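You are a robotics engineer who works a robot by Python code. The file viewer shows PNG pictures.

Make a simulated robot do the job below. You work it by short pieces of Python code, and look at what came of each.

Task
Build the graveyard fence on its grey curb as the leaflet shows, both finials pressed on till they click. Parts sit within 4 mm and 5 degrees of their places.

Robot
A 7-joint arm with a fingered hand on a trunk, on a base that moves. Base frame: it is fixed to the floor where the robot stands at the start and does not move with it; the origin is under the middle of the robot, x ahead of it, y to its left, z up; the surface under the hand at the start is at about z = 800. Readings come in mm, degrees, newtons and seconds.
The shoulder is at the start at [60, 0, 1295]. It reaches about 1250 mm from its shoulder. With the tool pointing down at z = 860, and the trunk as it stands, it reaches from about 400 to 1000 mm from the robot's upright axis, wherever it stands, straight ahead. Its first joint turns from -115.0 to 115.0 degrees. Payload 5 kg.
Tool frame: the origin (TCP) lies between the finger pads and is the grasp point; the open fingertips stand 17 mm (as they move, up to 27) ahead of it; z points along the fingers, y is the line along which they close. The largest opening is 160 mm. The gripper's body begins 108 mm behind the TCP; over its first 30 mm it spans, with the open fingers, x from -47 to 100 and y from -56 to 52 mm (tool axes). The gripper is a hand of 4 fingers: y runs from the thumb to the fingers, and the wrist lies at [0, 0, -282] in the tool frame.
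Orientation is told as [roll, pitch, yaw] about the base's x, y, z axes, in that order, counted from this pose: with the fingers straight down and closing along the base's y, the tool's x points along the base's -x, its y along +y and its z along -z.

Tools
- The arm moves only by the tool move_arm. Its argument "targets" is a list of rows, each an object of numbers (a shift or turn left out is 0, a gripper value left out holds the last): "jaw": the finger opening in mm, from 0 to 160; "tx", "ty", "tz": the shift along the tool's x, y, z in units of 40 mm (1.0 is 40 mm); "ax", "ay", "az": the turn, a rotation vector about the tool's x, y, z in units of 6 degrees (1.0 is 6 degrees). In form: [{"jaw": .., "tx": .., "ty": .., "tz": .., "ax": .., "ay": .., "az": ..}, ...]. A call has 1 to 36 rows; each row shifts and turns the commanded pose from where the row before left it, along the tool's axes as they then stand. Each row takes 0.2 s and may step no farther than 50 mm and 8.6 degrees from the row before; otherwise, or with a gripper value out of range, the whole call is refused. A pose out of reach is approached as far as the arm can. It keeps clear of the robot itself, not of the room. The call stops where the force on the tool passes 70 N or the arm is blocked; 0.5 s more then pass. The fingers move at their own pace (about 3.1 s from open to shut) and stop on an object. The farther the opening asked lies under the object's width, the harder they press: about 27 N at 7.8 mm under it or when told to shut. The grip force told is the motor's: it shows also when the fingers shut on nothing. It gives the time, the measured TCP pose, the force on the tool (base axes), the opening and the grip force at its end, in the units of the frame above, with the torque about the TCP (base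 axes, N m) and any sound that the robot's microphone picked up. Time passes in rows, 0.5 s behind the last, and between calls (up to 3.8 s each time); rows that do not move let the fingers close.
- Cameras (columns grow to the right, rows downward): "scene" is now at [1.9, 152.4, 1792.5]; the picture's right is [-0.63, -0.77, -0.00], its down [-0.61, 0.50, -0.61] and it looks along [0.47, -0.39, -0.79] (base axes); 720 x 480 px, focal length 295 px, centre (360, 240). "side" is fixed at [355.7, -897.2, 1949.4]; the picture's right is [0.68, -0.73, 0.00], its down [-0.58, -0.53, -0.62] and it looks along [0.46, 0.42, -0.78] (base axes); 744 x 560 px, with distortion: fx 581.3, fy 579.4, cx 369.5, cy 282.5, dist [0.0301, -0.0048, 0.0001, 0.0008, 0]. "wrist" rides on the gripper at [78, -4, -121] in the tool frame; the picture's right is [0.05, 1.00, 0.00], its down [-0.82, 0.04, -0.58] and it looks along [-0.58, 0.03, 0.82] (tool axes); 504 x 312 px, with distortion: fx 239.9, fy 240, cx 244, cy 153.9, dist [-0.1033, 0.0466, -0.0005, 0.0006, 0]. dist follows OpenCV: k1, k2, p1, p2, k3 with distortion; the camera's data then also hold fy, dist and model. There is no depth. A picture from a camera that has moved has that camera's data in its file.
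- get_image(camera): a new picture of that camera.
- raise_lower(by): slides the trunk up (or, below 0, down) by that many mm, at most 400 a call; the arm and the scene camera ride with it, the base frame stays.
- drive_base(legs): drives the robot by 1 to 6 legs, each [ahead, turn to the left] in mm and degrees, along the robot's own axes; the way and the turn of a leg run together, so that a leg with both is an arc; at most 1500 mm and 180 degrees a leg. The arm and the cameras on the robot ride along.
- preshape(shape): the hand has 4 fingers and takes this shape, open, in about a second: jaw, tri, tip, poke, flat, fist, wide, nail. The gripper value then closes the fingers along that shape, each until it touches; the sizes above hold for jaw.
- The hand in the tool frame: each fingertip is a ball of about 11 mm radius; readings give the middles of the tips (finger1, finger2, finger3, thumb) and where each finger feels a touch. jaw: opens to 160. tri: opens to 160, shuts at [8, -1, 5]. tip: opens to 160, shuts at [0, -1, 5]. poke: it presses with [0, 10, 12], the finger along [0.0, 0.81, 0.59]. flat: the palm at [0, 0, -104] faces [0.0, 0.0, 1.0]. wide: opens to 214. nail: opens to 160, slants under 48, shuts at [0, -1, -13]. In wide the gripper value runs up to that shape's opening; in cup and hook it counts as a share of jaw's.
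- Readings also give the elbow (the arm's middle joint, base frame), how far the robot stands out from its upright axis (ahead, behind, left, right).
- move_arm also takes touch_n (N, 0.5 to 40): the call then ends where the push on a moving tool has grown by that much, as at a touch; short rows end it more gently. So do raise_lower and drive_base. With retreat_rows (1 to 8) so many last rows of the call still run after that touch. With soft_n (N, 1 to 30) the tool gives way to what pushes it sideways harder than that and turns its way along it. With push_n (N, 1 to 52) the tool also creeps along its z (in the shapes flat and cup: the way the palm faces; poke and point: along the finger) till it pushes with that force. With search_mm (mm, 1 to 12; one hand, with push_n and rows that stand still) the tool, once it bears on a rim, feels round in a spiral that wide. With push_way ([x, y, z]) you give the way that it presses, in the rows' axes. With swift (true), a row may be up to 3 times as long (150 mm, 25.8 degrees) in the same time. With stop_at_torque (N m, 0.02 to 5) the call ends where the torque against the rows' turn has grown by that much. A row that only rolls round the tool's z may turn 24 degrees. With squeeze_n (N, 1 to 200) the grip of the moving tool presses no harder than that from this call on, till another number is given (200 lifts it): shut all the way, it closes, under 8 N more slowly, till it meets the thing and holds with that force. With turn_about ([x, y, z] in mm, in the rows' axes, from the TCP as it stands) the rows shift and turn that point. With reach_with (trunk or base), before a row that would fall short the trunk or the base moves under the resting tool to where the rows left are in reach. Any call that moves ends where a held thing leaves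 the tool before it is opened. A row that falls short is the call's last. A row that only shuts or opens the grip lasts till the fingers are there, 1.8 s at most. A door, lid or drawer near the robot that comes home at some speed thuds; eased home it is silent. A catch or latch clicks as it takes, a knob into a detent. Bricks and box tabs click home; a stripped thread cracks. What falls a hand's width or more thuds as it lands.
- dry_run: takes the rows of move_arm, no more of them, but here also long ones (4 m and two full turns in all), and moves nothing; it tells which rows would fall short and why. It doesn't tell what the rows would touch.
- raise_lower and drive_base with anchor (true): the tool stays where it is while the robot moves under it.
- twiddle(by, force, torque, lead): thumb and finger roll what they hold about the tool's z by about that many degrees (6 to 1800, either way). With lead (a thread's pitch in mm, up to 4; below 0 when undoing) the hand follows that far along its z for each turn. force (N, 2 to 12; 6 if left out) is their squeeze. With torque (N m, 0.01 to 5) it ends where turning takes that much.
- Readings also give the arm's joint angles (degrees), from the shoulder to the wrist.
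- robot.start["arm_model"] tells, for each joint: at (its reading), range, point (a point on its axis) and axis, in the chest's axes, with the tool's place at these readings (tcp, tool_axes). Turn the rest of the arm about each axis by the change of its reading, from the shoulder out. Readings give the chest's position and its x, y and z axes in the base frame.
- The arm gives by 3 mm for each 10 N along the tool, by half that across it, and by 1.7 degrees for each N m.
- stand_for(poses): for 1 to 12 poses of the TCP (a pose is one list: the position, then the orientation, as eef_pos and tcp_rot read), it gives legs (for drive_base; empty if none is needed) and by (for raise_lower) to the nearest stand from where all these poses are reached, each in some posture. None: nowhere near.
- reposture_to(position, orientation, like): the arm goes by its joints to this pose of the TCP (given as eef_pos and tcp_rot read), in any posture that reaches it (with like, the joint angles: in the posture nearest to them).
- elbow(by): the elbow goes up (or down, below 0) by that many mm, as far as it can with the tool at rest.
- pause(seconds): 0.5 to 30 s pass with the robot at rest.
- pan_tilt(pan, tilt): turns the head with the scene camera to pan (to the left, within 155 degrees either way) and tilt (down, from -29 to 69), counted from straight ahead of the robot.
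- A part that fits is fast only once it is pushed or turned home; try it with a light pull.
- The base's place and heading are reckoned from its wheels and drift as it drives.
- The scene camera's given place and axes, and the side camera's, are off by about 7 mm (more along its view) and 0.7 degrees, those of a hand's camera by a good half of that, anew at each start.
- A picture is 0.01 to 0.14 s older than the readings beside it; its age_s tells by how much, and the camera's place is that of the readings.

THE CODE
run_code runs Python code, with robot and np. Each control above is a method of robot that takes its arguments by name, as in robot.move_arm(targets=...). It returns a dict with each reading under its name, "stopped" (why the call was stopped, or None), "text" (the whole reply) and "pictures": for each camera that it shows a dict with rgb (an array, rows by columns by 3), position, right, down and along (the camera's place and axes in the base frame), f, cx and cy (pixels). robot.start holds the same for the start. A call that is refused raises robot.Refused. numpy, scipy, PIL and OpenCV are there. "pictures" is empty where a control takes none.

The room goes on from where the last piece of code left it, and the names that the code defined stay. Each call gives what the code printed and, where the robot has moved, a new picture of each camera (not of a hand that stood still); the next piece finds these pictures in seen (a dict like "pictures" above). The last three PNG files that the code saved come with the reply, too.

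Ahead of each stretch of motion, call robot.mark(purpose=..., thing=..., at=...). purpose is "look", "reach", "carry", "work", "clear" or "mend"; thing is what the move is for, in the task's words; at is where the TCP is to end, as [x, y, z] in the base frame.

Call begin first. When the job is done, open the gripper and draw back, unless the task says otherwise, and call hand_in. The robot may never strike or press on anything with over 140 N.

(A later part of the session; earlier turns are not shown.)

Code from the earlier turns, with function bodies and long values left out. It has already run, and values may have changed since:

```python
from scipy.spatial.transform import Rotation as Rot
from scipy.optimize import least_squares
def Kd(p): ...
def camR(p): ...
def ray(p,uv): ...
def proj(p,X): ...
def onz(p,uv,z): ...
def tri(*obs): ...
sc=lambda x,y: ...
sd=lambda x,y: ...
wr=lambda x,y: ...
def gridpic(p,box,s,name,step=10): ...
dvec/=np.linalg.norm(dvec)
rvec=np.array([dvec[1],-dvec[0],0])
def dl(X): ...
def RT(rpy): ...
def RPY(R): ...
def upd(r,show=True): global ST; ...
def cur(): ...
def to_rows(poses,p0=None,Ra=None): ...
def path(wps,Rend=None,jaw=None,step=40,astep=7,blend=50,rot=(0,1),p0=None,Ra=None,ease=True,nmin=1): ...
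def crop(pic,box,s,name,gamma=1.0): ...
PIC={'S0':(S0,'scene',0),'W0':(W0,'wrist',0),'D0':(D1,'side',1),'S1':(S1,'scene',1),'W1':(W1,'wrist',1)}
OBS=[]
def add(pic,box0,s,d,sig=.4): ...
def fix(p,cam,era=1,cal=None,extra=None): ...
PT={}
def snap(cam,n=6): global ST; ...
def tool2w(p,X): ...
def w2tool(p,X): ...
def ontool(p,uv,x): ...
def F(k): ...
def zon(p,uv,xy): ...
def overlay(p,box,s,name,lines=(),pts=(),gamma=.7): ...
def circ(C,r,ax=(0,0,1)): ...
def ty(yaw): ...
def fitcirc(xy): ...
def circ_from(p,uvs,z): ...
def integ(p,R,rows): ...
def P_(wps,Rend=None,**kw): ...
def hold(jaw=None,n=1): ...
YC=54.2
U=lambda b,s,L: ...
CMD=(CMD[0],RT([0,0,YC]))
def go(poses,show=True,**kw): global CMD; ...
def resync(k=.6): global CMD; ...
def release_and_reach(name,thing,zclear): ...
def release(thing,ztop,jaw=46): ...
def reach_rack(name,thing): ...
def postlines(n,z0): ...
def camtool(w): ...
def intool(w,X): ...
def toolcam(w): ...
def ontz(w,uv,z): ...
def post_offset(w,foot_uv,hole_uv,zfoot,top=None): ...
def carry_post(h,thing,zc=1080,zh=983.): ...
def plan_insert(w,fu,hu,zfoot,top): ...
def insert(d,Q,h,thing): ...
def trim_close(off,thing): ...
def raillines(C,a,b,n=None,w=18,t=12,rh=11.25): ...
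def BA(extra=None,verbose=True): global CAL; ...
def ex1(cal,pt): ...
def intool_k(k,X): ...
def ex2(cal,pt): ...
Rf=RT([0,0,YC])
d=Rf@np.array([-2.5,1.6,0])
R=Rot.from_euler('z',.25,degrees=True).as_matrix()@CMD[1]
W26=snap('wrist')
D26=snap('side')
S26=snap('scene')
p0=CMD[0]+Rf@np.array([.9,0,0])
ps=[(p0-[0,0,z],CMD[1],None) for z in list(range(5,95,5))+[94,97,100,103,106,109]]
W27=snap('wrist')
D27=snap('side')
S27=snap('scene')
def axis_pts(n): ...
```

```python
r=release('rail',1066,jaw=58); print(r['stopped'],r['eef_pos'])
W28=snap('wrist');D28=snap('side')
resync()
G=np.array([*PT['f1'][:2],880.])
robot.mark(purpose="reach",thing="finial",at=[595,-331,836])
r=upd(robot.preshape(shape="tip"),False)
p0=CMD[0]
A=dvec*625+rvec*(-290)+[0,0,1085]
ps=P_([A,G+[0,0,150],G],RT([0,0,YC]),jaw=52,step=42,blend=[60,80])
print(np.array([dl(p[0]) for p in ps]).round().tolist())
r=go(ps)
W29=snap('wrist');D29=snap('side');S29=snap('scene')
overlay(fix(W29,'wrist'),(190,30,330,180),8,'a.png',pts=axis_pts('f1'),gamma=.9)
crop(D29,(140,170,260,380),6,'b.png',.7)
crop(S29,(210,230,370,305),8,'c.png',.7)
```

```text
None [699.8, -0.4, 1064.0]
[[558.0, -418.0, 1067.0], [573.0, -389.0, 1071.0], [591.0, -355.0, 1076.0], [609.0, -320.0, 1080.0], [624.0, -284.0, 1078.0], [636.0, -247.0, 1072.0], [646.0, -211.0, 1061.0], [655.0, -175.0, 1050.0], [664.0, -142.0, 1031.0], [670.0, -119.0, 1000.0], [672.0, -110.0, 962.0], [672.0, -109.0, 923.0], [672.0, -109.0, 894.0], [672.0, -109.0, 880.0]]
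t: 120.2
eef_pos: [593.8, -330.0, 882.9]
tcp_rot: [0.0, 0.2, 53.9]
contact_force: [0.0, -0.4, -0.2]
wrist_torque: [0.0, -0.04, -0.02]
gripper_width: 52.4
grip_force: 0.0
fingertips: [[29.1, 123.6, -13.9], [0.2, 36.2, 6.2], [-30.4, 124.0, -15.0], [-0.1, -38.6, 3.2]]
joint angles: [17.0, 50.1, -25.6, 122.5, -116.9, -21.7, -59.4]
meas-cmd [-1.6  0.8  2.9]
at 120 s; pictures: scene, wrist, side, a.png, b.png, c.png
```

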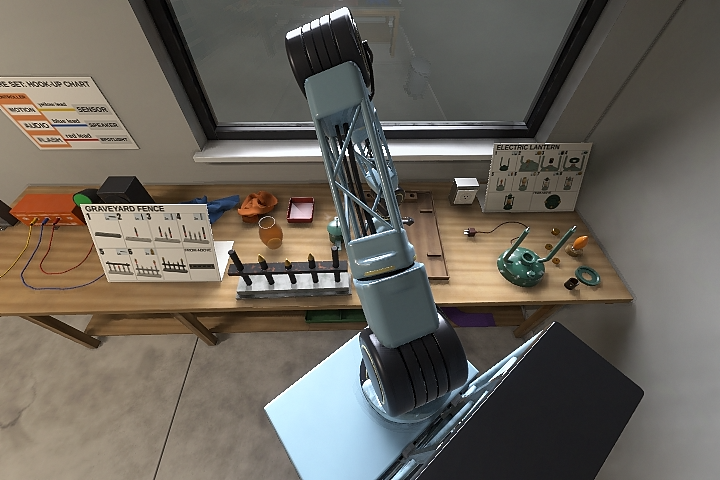

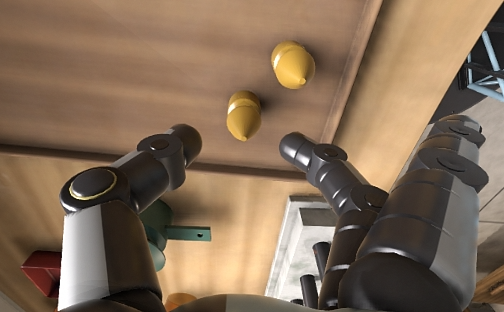

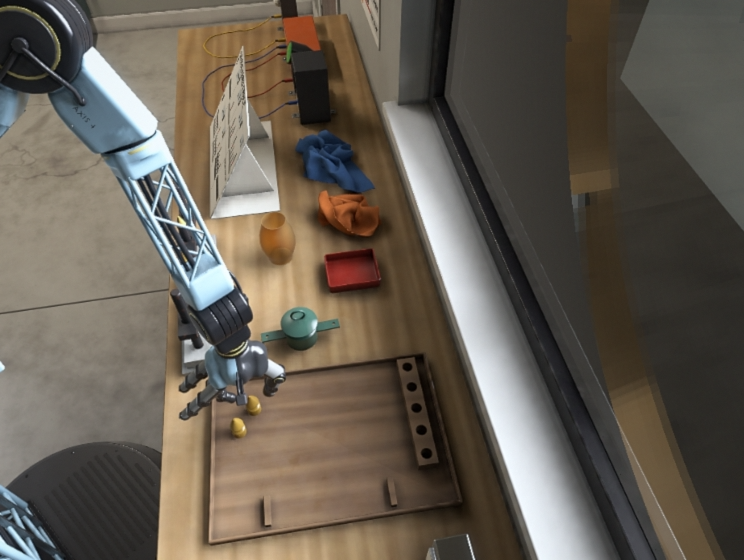

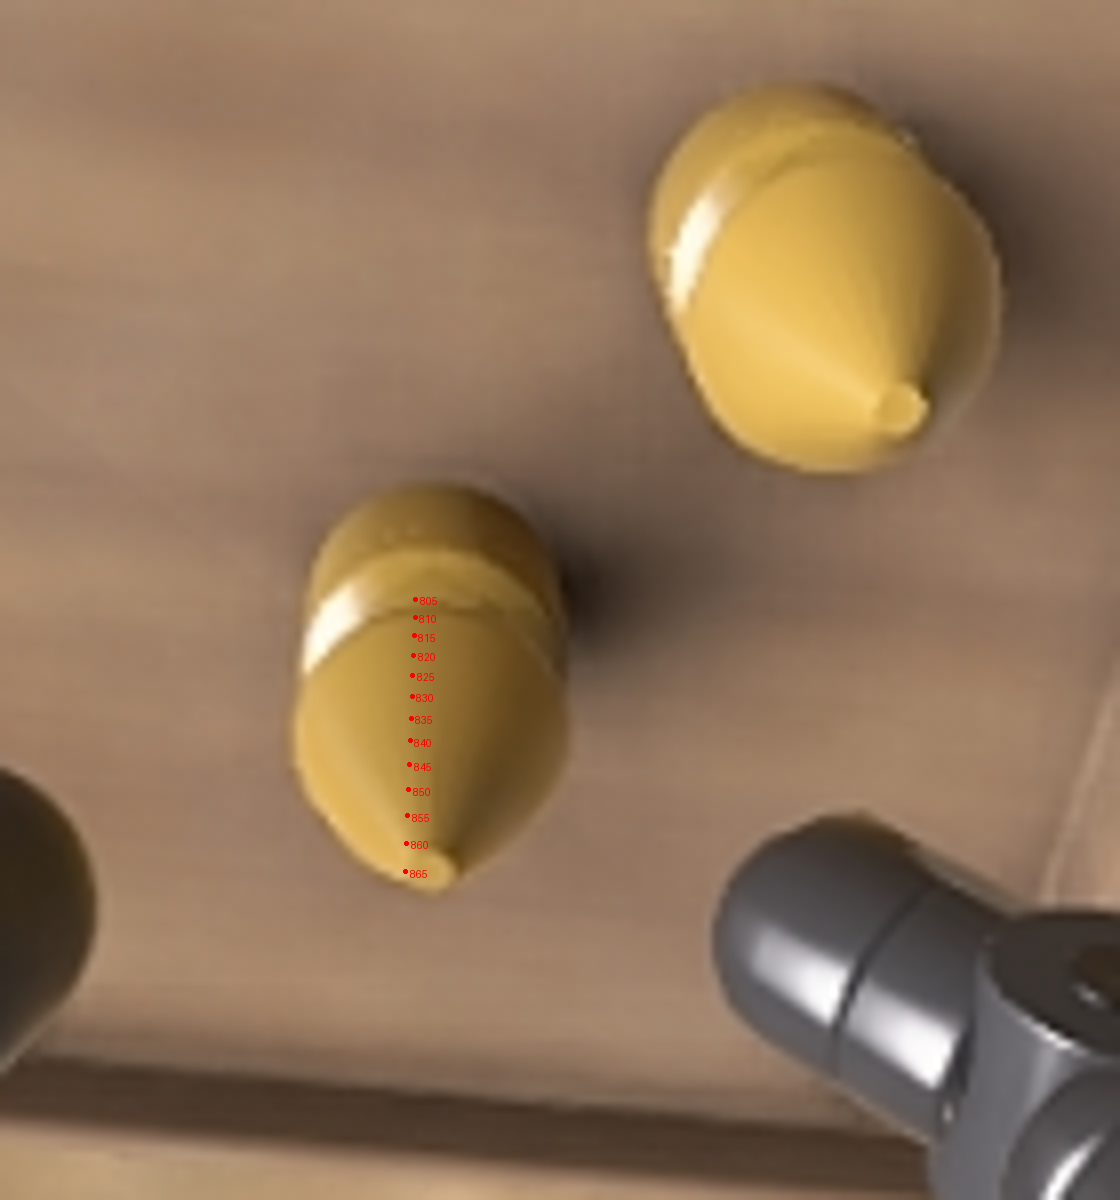

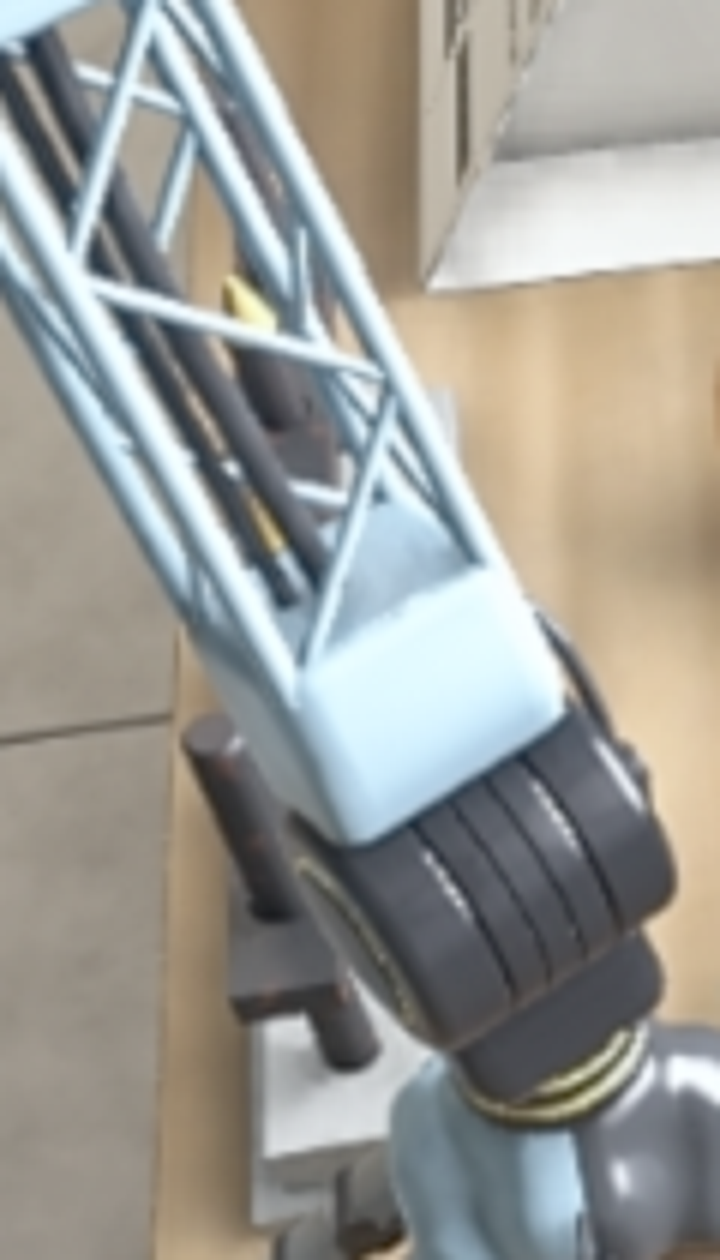

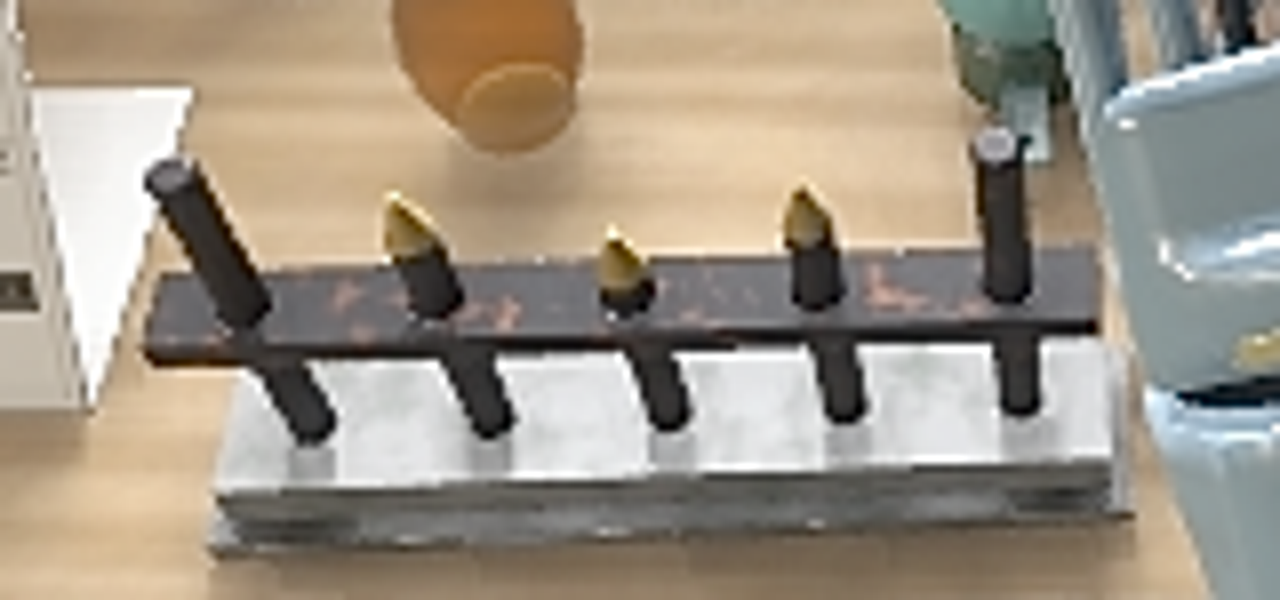

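```python
PIC['W29']=(W29,'wrist',1)
add('W29',(190,30),8,{'f1':(428,871),'f2':(899,408)},.3)
add('W2',(425,30),14,{'f1':(692,864)},.4)
OBS[:]=[o if not(o[1] in('f1','f2') and o[0] in('S0','D0')) else (o[0],o[1],o[2],1.5) for o in OBS]
add('D0',(220,385),18,{'f1':(540,213),'f2':(258,618)},.8)
BA(ex2,False); print(PT['f1'],PT['f2'])
prof=[(806,14.5,'red'),(824,14.5,'lime'),(841,13.5,'cyan')]
L=[(circ([*PT[n][:2],z],rr_),c) for n in('f1','f2') for z,rr_,c in prof]
overlay(F('W29'),(190,30,330,180),8,'a.png',lines=L,gamma=1.1)
overlay(F('W2'),(425,30,504,105),14,'b.png',lines=L,pts=axis_pts('f1'),gamma=1.1)
print(intool_k('W29',PT['f1']))
```

```text
{'wrist': [1.37, -3.31, -13.26, 0.16, -0.19, 0.74], 'scene': [-0.84, 2.98, 4.08, 0.07, -0.05, 0.85], 'side': [-1.85, 0.45, -6.8, -0.05, 0.21, -0.32], 'odo': [-1.31, 0.51, -0.04]}
[ 593.8 -329.   864.4] [ 539.8 -345.2  864.4]
[-1.7  0.8 16.7]
at 120 s; pictures: a.png, b.png
```

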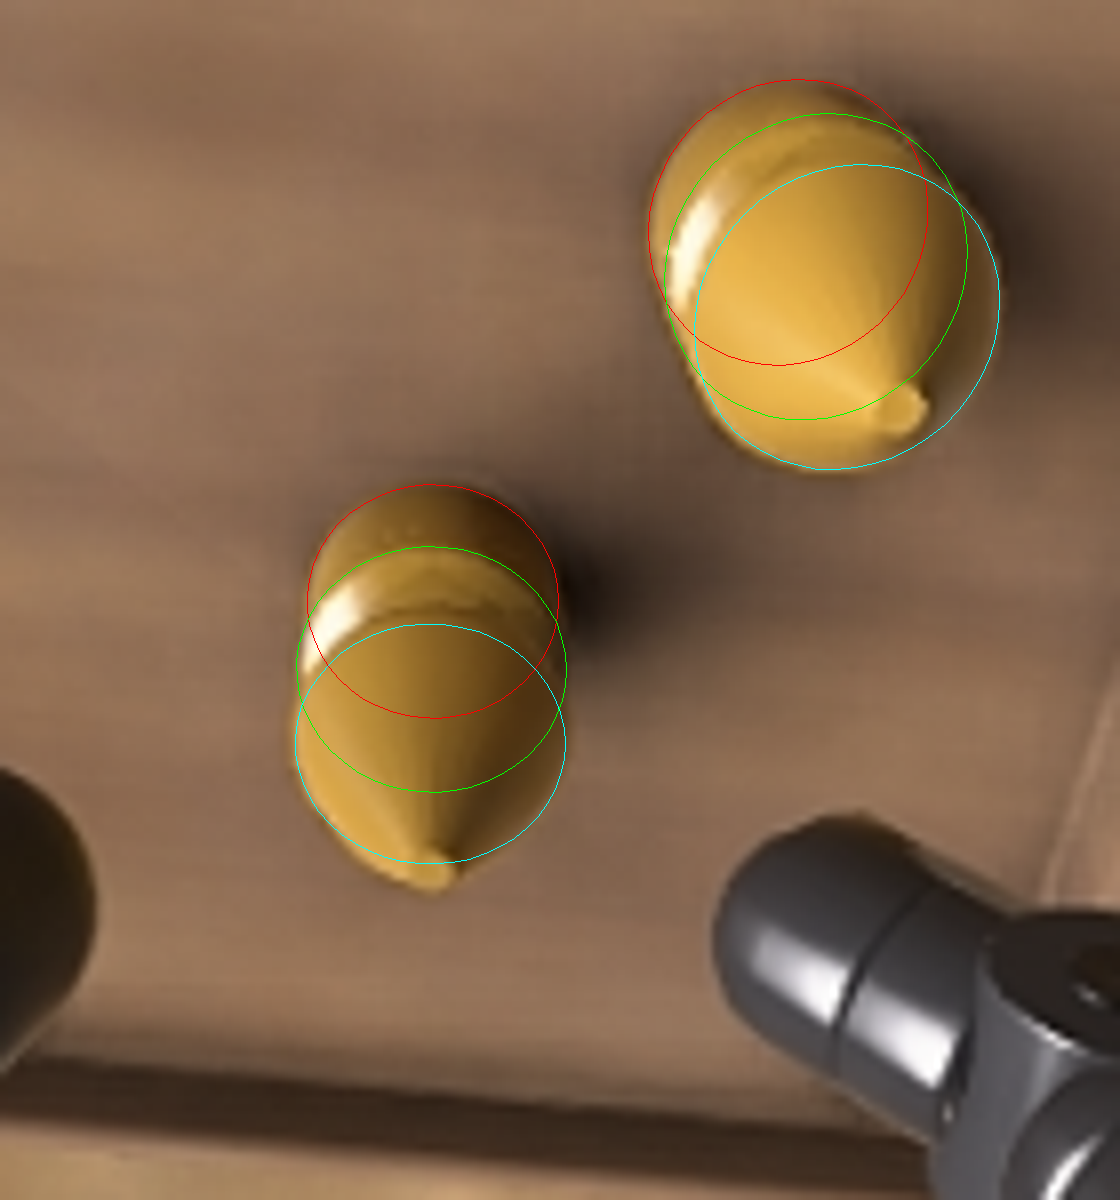

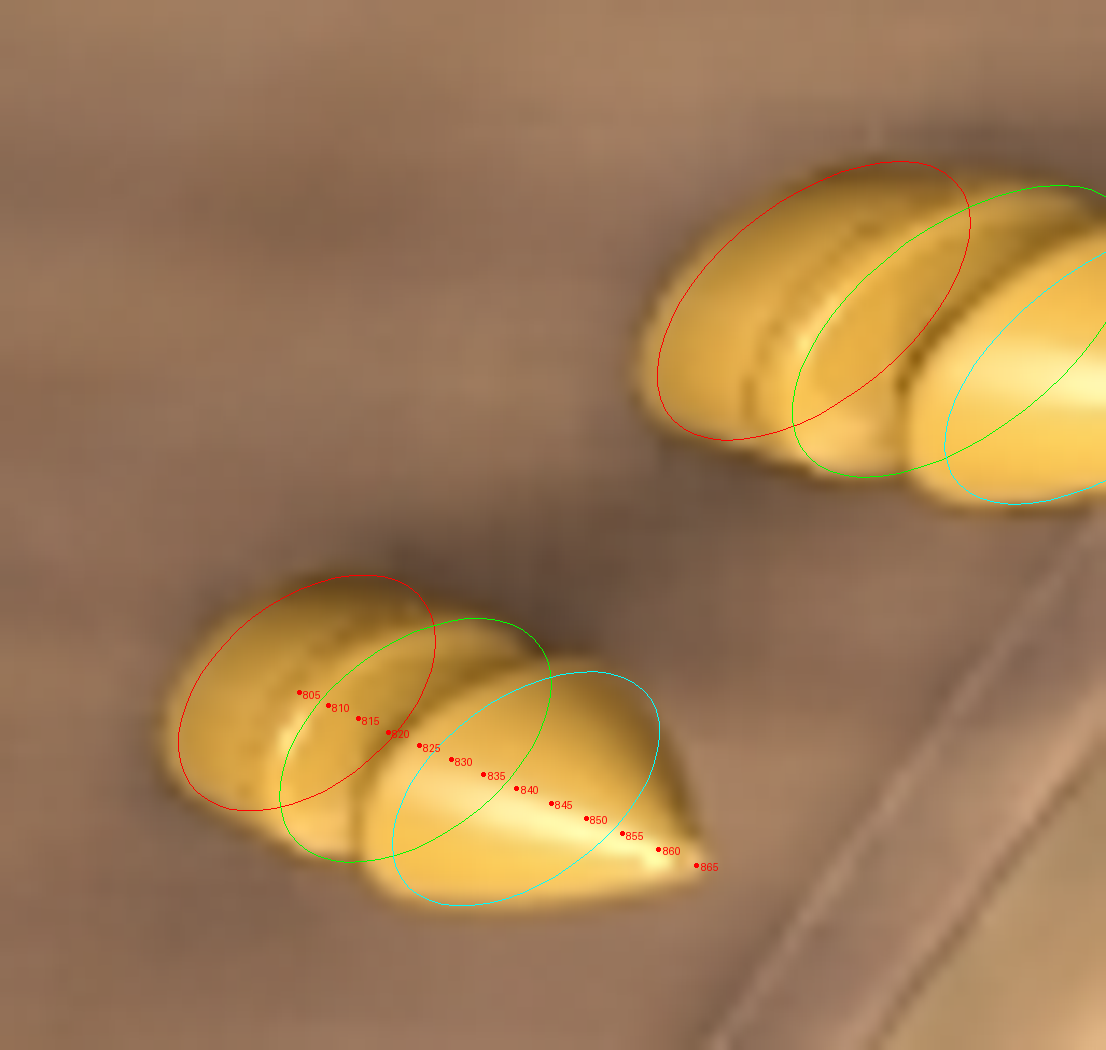

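```python
def grab_finial(off,thing):
    resync(.5)
    R0_=RT([0,0,YC]); Rl=R0_@Rot.from_euler('x',-3.3,degrees=True).as_matrix()
    Rm=Rot.from_matrix([CMD[1],Rl]).mean().as_matrix()
    T=CMD[0]+R0_@np.array([off[0]+.7,off[1]-1,0]); dz=off[2]+30
    robot.mark(purpose="reach",thing=thing,at=(T-[0,0,dz]).round().tolist())
    ps=[(T-[0,0,dz*.22],Rm,50),(T-[0,0,dz*.6],Rl,48),(T-[0,0,dz*.88],Rl,46),(T-[0,0,dz],Rl,42),(T-[0,0,dz],Rl,0),(T-[0,0,dz],Rl,0)]
    return go(ps)
r=grab_finial(intool_k('W29',PT['f1']),'finial')
W30=snap('wrist')
crop(W30,(180,70,320,220),8,'a.png',1.0)
```

```text
t: 123.1
eef_pos: [595.0, -329.7, 835.9]
tcp_rot: [3.1, 0.0, 53.8]
contact_force: [1.1, -0.4, 2.2]
mean force: [0.3, -0.38, 1.83]
wrist_torque: [-0.03, -0.04, -0.01]
gripper_width: 22.5
grip_force: 21.3
fingertips: [[30.0, 107.6, -1.7], [-0.1, 15.8, 4.2], [-29.7, 106.8, -2.0], [-0.3, -22.9, 2.9]]
touch: [-, [0.5, 11.4, 4.0], -, [1.1, -15.8, 7.0]]
joint angles: [17.2, 56.4, -25.1, 118.4, -117.1, -23.6, -57.7]
meas-cmd [-0.3  0.   1.2]
at 123 s; pictures: scene, wrist, side, a.png
```

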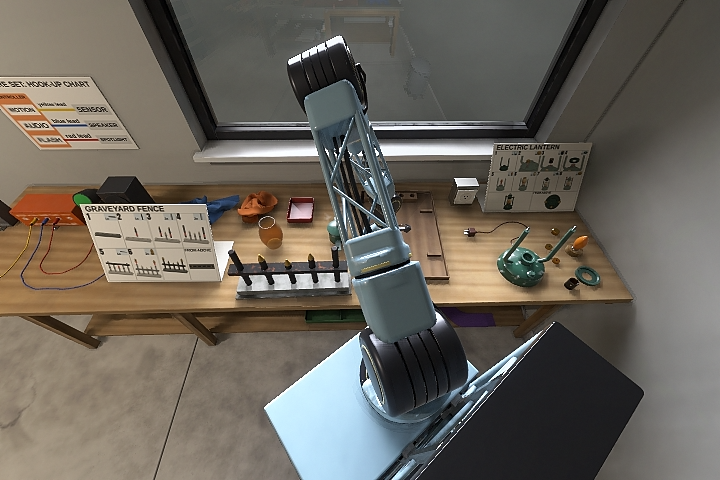

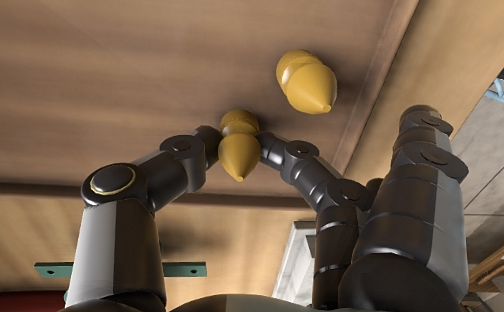

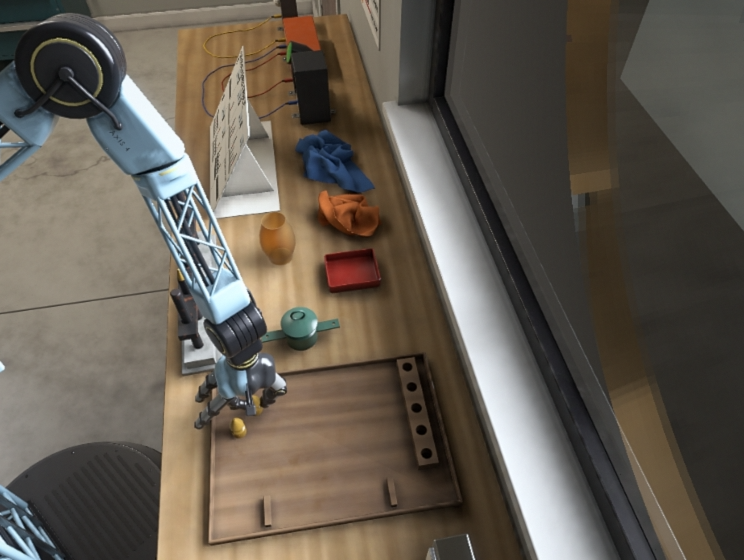

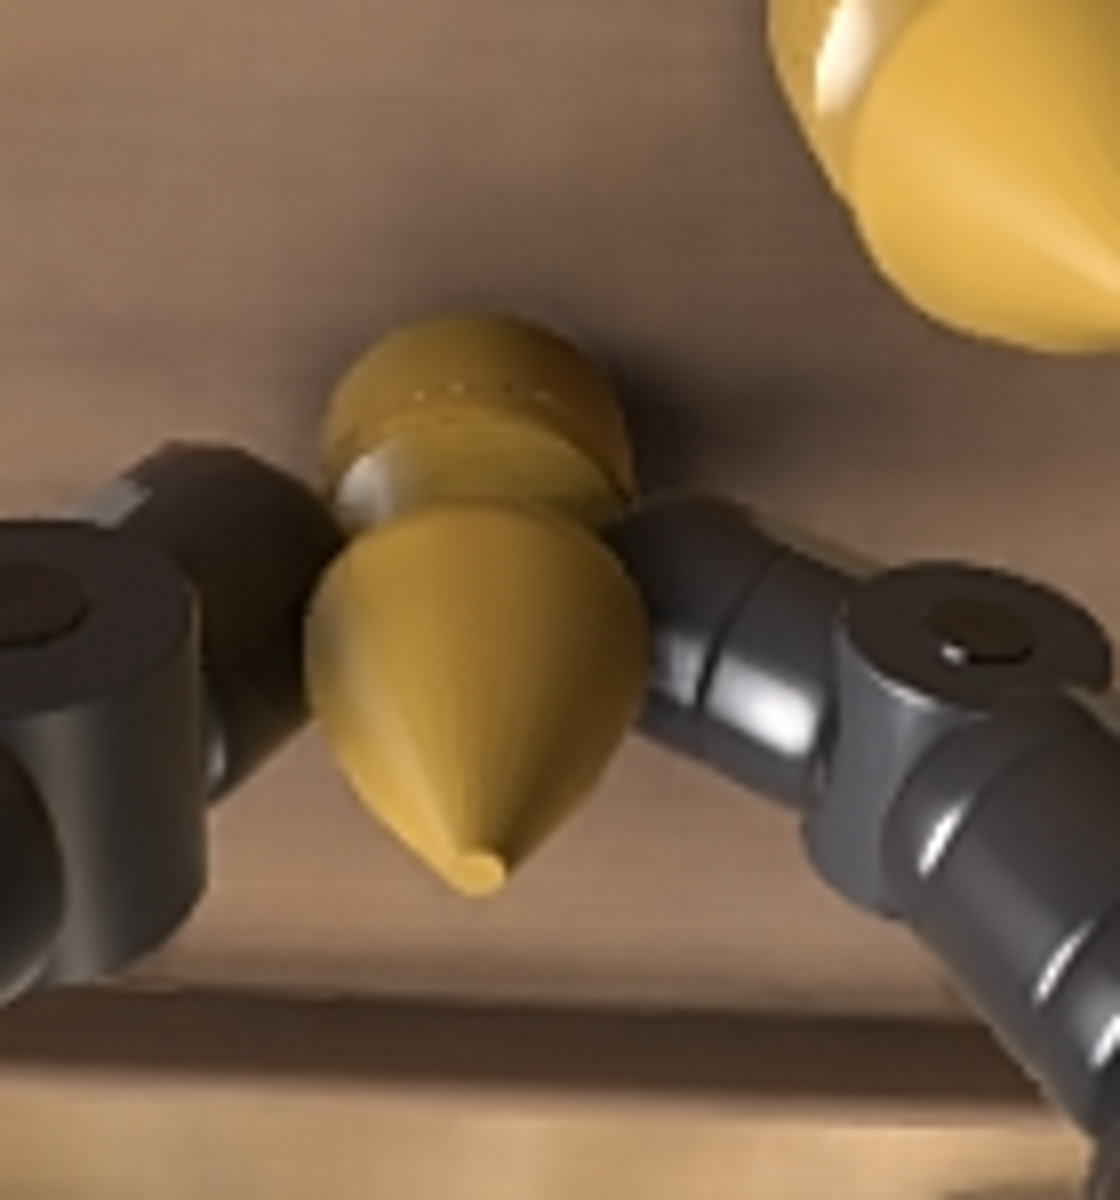

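```python
def carry_finial(t,thing):
    resync(.4)
    H=np.array([*((PT[t][:2]+PT['h'+t[1]][:2])/2),1083.])+ty(YC)*1.5
    robot.mark(purpose="carry",thing=thing,at=[round(H[0]),round(H[1]),1064])
    p0=CMD[0]
    ps=[(p0+[0,0,z],CMD[1],None) for z in(6,20)]
    d0=dl(p0)
    B=dvec*(d0[0]-35)+rvec*(-195)+[0,0,1103]
    ps+=path([p0+[0,0,170],B,H*[1,1,0]+[0,0,1108],H],CMD[1],p0=ps[-1][0],Ra=CMD[1],step=42,blend=[80,60,24])
    print(np.array([dl(p[0]) for p in ps]).round().tolist())
    return ps
r=go(carry_finial('t1','finial'))
W31=snap('wrist');D31=snap('side');S31=snap('scene')
crop(W31,(190,50,290,200),8,'a.png',.7)
crop(D31,(140,130,220,250),10,'b.png',.7)
crop(S31,(195,205,275,295),12,'c.png',.7)
```

```text
[[671.0, -110.0, 841.0], [671.0, -110.0, 855.0], [671.0, -110.0, 873.0], [671.0, -110.0, 907.0], [671.0, -111.0, 947.0], [668.0, -118.0, 987.0], [663.0, -132.0, 1024.0], [653.0, -154.0, 1056.0], [643.0, -182.0, 1082.0], [632.0, -217.0, 1098.0], [622.0, -255.0, 1104.0], [613.0, -294.0, 1104.0], [603.0, -333.0, 1105.0], [594.0, -372.0, 1105.0], [584.0, -411.0, 1106.0], [575.0, -450.0, 1106.0], [566.0, -489.0, 1107.0], [556.0, -527.0, 1107.0], [547.0, -566.0, 1108.0], [541.0, -592.0, 1097.0], [540.0, -594.0, 1083.0]]
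t: 127.8
eef_pos: [789.5, 132.4, 1083.9]
tcp_rot: [3.3, 0.1, 53.8]
contact_force: [0.3, 0.6, 0.8]
wrist_torque: [0.02, -0.06, -0.01]
gripper_width: 19.8
grip_force: 11.3
fingertips: [[30.0, 93.5, 4.7], [-0.1, 15.8, 4.2], [-29.6, 92.9, 5.0], [0.3, -21.6, 3.2]]
touch: [-, [1.5, 10.5, 4.9], -, [0.1, -15.2, 4.5]]
joint angles: [-47.0, 41.8, -47.8, 108.9, -137.8, -51.5, 12.9]
meas-cmd [-2.5  1.3  0.9]
at 128 s; pictures: scene, wrist, side, a.png, b.png, c.png
```

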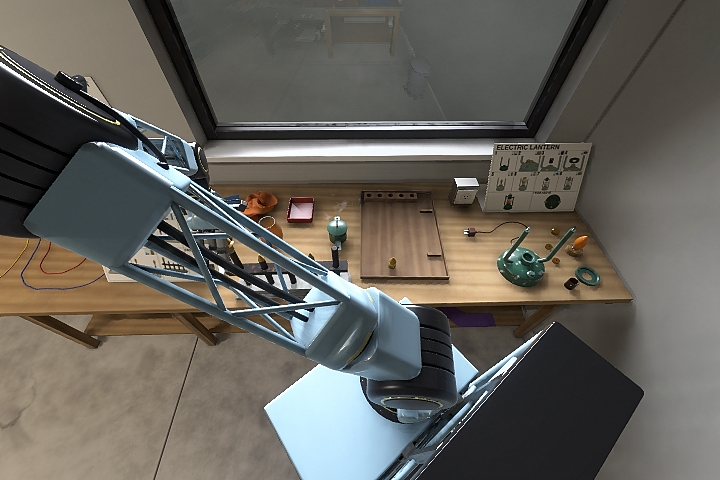

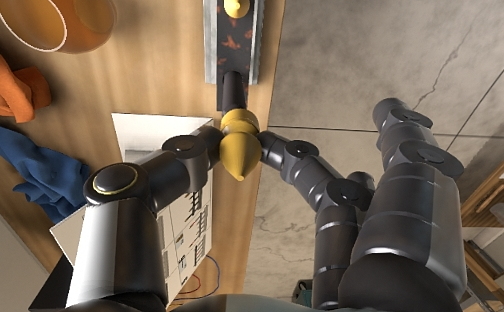

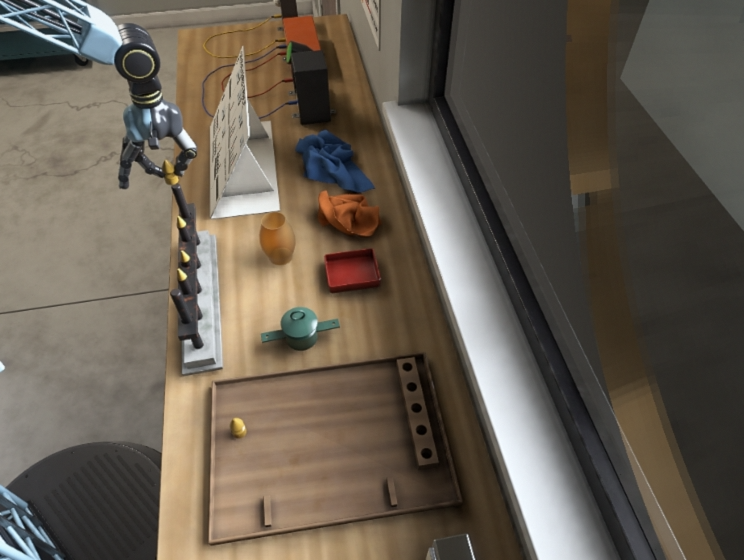

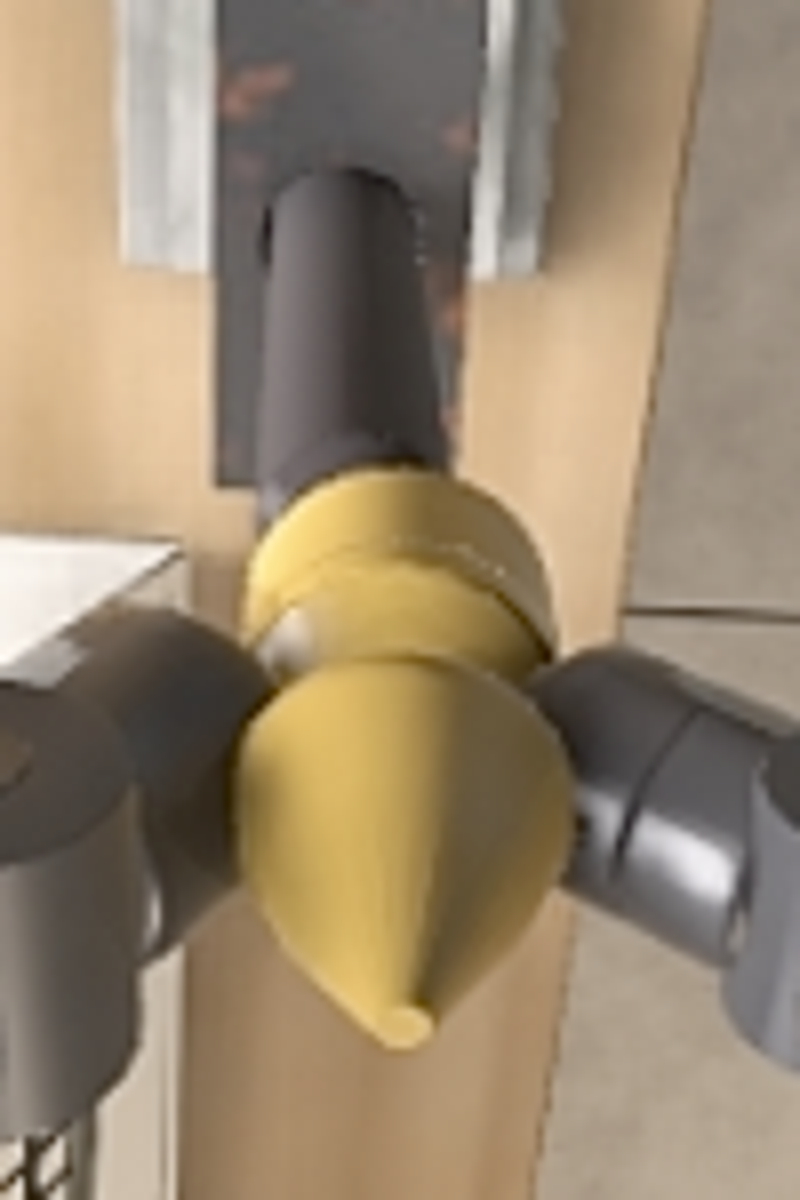

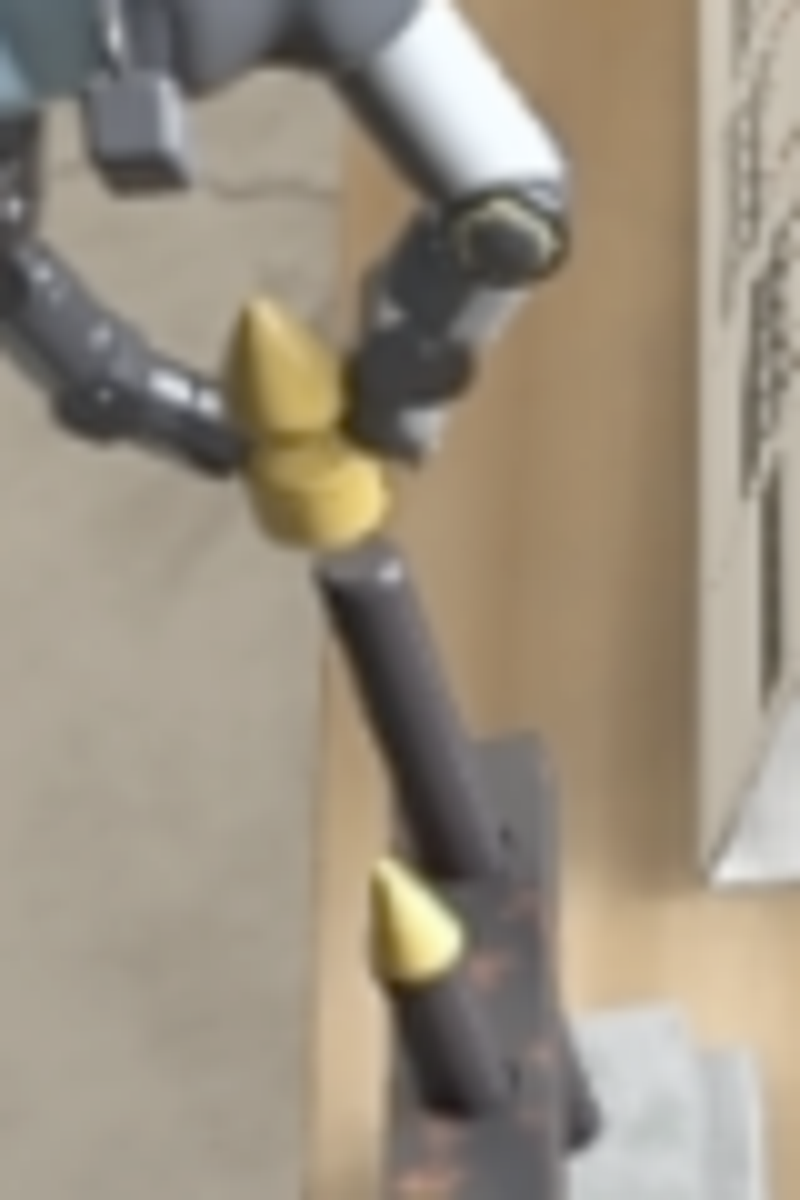

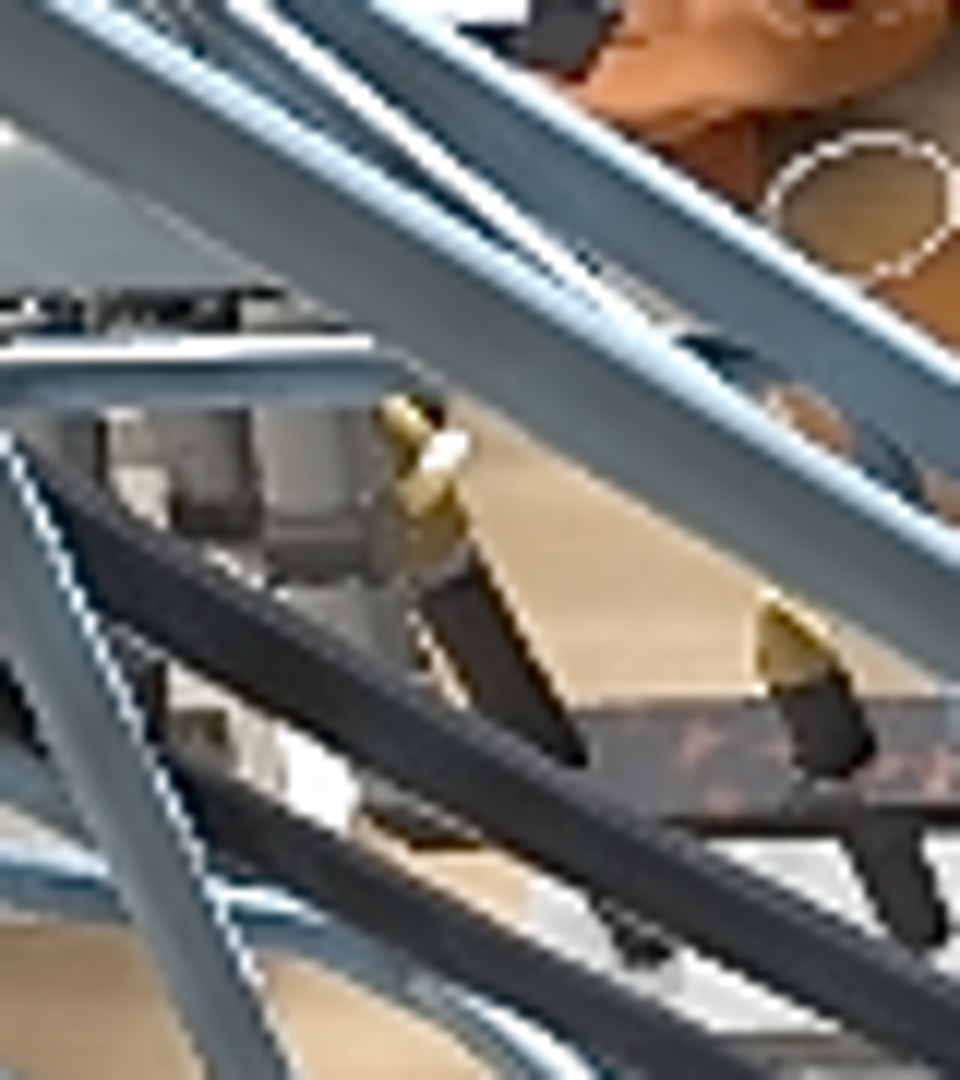

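```python
def fit_circle_px(q,uvs,rad,z,ax=(0,0,1),c0=(0,0)):
    ax=np.array(ax,float)/np.linalg.norm(ax)
    def res(c):
        C=np.array([c[0],c[1],z]); out=[]
        for uv in uvs:
            o,v=ray(q,uv); X=o+v*((C-o)@ax)/(v@ax); out.append(np.linalg.norm(X-C)-rad)
        return out
    s=least_squares(res,c0); return np.array([*s.x,z]),np.round(s.fun,2)
tq=toolcam(W31)
Rw=Rot.from_matrix([camtool(W31)[1],W31['tcp'][1],CMD[1]]).mean().as_matrix(); up=Rw.T@[0,0,1]
tip=ontz(W31,U((190,50),8,[(406,1028)])[0],-29.)
base,e=fit_circle_px(tq,U((190,50),8,[(398,468),(300,503),(495,503),(250,585),(548,590)]),14.5,31.,up);print(tip,base,e)
top,e=fit_circle_px(tq,U((190,50),8,[(355,432),(295,452),(415,452),(257,510)]),10,53.,up,(0,-5));print(top,e)
hole,e=fit_circle_px(tq,U((190,50),8,[(343,167),(262,230),(424,235),(280,192),(405,190)]),11.6,145.,up,(0,-10));print(hole,e)
print('up',up,'finial axis',(tip-base)/60,'post axis',(top-hole)/92)
print('top-base in level frame',RT([0,0,YC]).T@Rw@(top-base))
print('model',intool(W31,PT['t1']))
overlay(tq,(190,50,290,200),8,'a.png',lines=[(circ(base,14.5,up),'red'),(circ(top,10,up),'cyan'),(circ(top+2*up,8.4,up),'cyan'),(circ(hole,11.6,up),'lime')],gamma=.55)
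d=fix(D31,'side');w=fix(W31,'wrist')
X,e=tri((w,U((190,50),8,[(406,1028)])[0]),(d,U((140,130),10,[(257,303)])[0]));print('tip by two views',X,intool(W31,X),e)
X,e=tri((w,proj(tq,top+2*up)[0]),(d,U((140,130),10,[(360,563)])[0]));print('post top by two views',X,intool(W31,X),e)
```

```text
[  0.5  -0.5 -29. ] [ 0.6 -2.4 31. ] [ 0.2  0.  -0.2 -0.2 -0.1]
[-1.1 -7.5 53. ] [ 0.  -0.1  0.1  0.1]
[ -1.9 -12.7 145. ] [-0.4  0.3  0.2  0.2  0.3]
up [ 0.   0.1 -1. ] finial axis [-0.  0. -1.] post axis [ 0.   0.1 -1. ]
top-base in level frame [-1.7 -3.9 22.3]
model [-1.2 -6.  49.7]
tip by two views [ 792.6  132.4 1109.2] [ -2.   -0.1 -25.7] [0.4, 0.4]
post top by two views [ 793.6  129.7 1033. ] [-0.4 -6.8 50.2] [0.6, 0.6]
at 128 s; pictures: a.png
```

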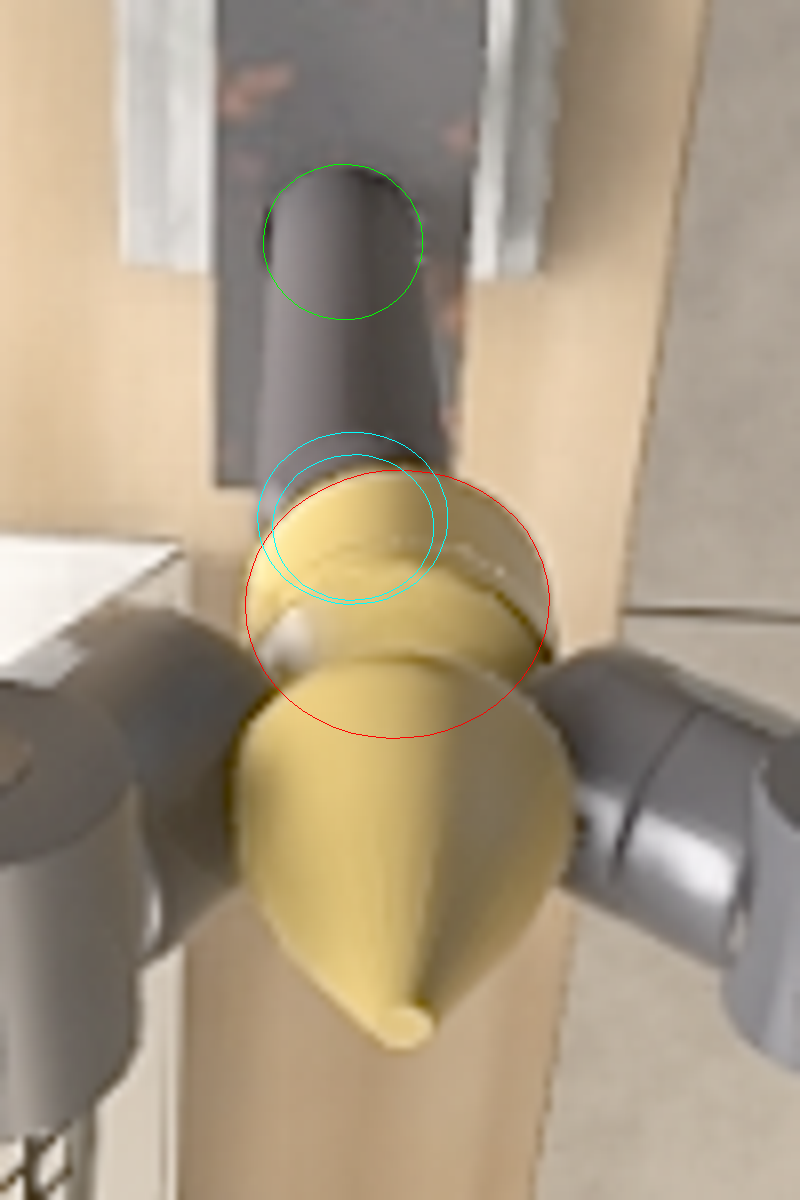

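```python
resync(.5)
robot.mark(purpose="carry",thing="finial",at=[793,130,1050])
R=CMD[1]@Rot.from_euler('x',1.2,degrees=True).as_matrix()
d=RT([0,0,YC])@np.array([-1.4,-3.0,0]); p0=CMD[0]+d; zs=CMD[0][2]
ps=[(CMD[0]+.6*d-[0,0,3],R,None)]+[(p0-[0,0,z],R,None) for z in [8,12,15]+list(np.arange(17.5,44,2.5))]
r=go(ps,touch_n=4)
print(zs-r['eef_pos'][2])
W32=snap('wrist');D32=snap('side')
crop(W32,(190,50,290,200),8,'a.png',.7)
crop(D32,(140,130,220,250),10,'b.png',.7)
```

```text
t: 130.5
eef_pos: [795.7, 131.4, 1052.3]
tcp_rot: [2.2, 0.2, 54.0]
contact_force: [-1.6, 0.2, -1.1]
wrist_torque: [0.0, 0.03, 0.0]
gripper_width: 19.8
grip_force: 17.6
fingertips: [[29.6, 95.2, 5.3], [-0.1, 15.8, 4.2], [-30.3, 95.1, 3.4], [0.3, -21.6, 3.2]]
touch: [-, [0.9, 10.1, 4.9], -, [1.1, -15.3, 3.0]]
joint angles: [-45.8, 44.4, -45.9, 108.7, -135.6, -48.5, 11.2]
heard: snap
stopped in row 11: the force on the tool changed by as much as was asked; the commanded pose now lies on the row's line, as far along as the tool got
meas-cmd [ 1.7  0.3 -0. ]
31.15000000000009
at 131 s; pictures: scene, wrist, side, a.png, b.png
```

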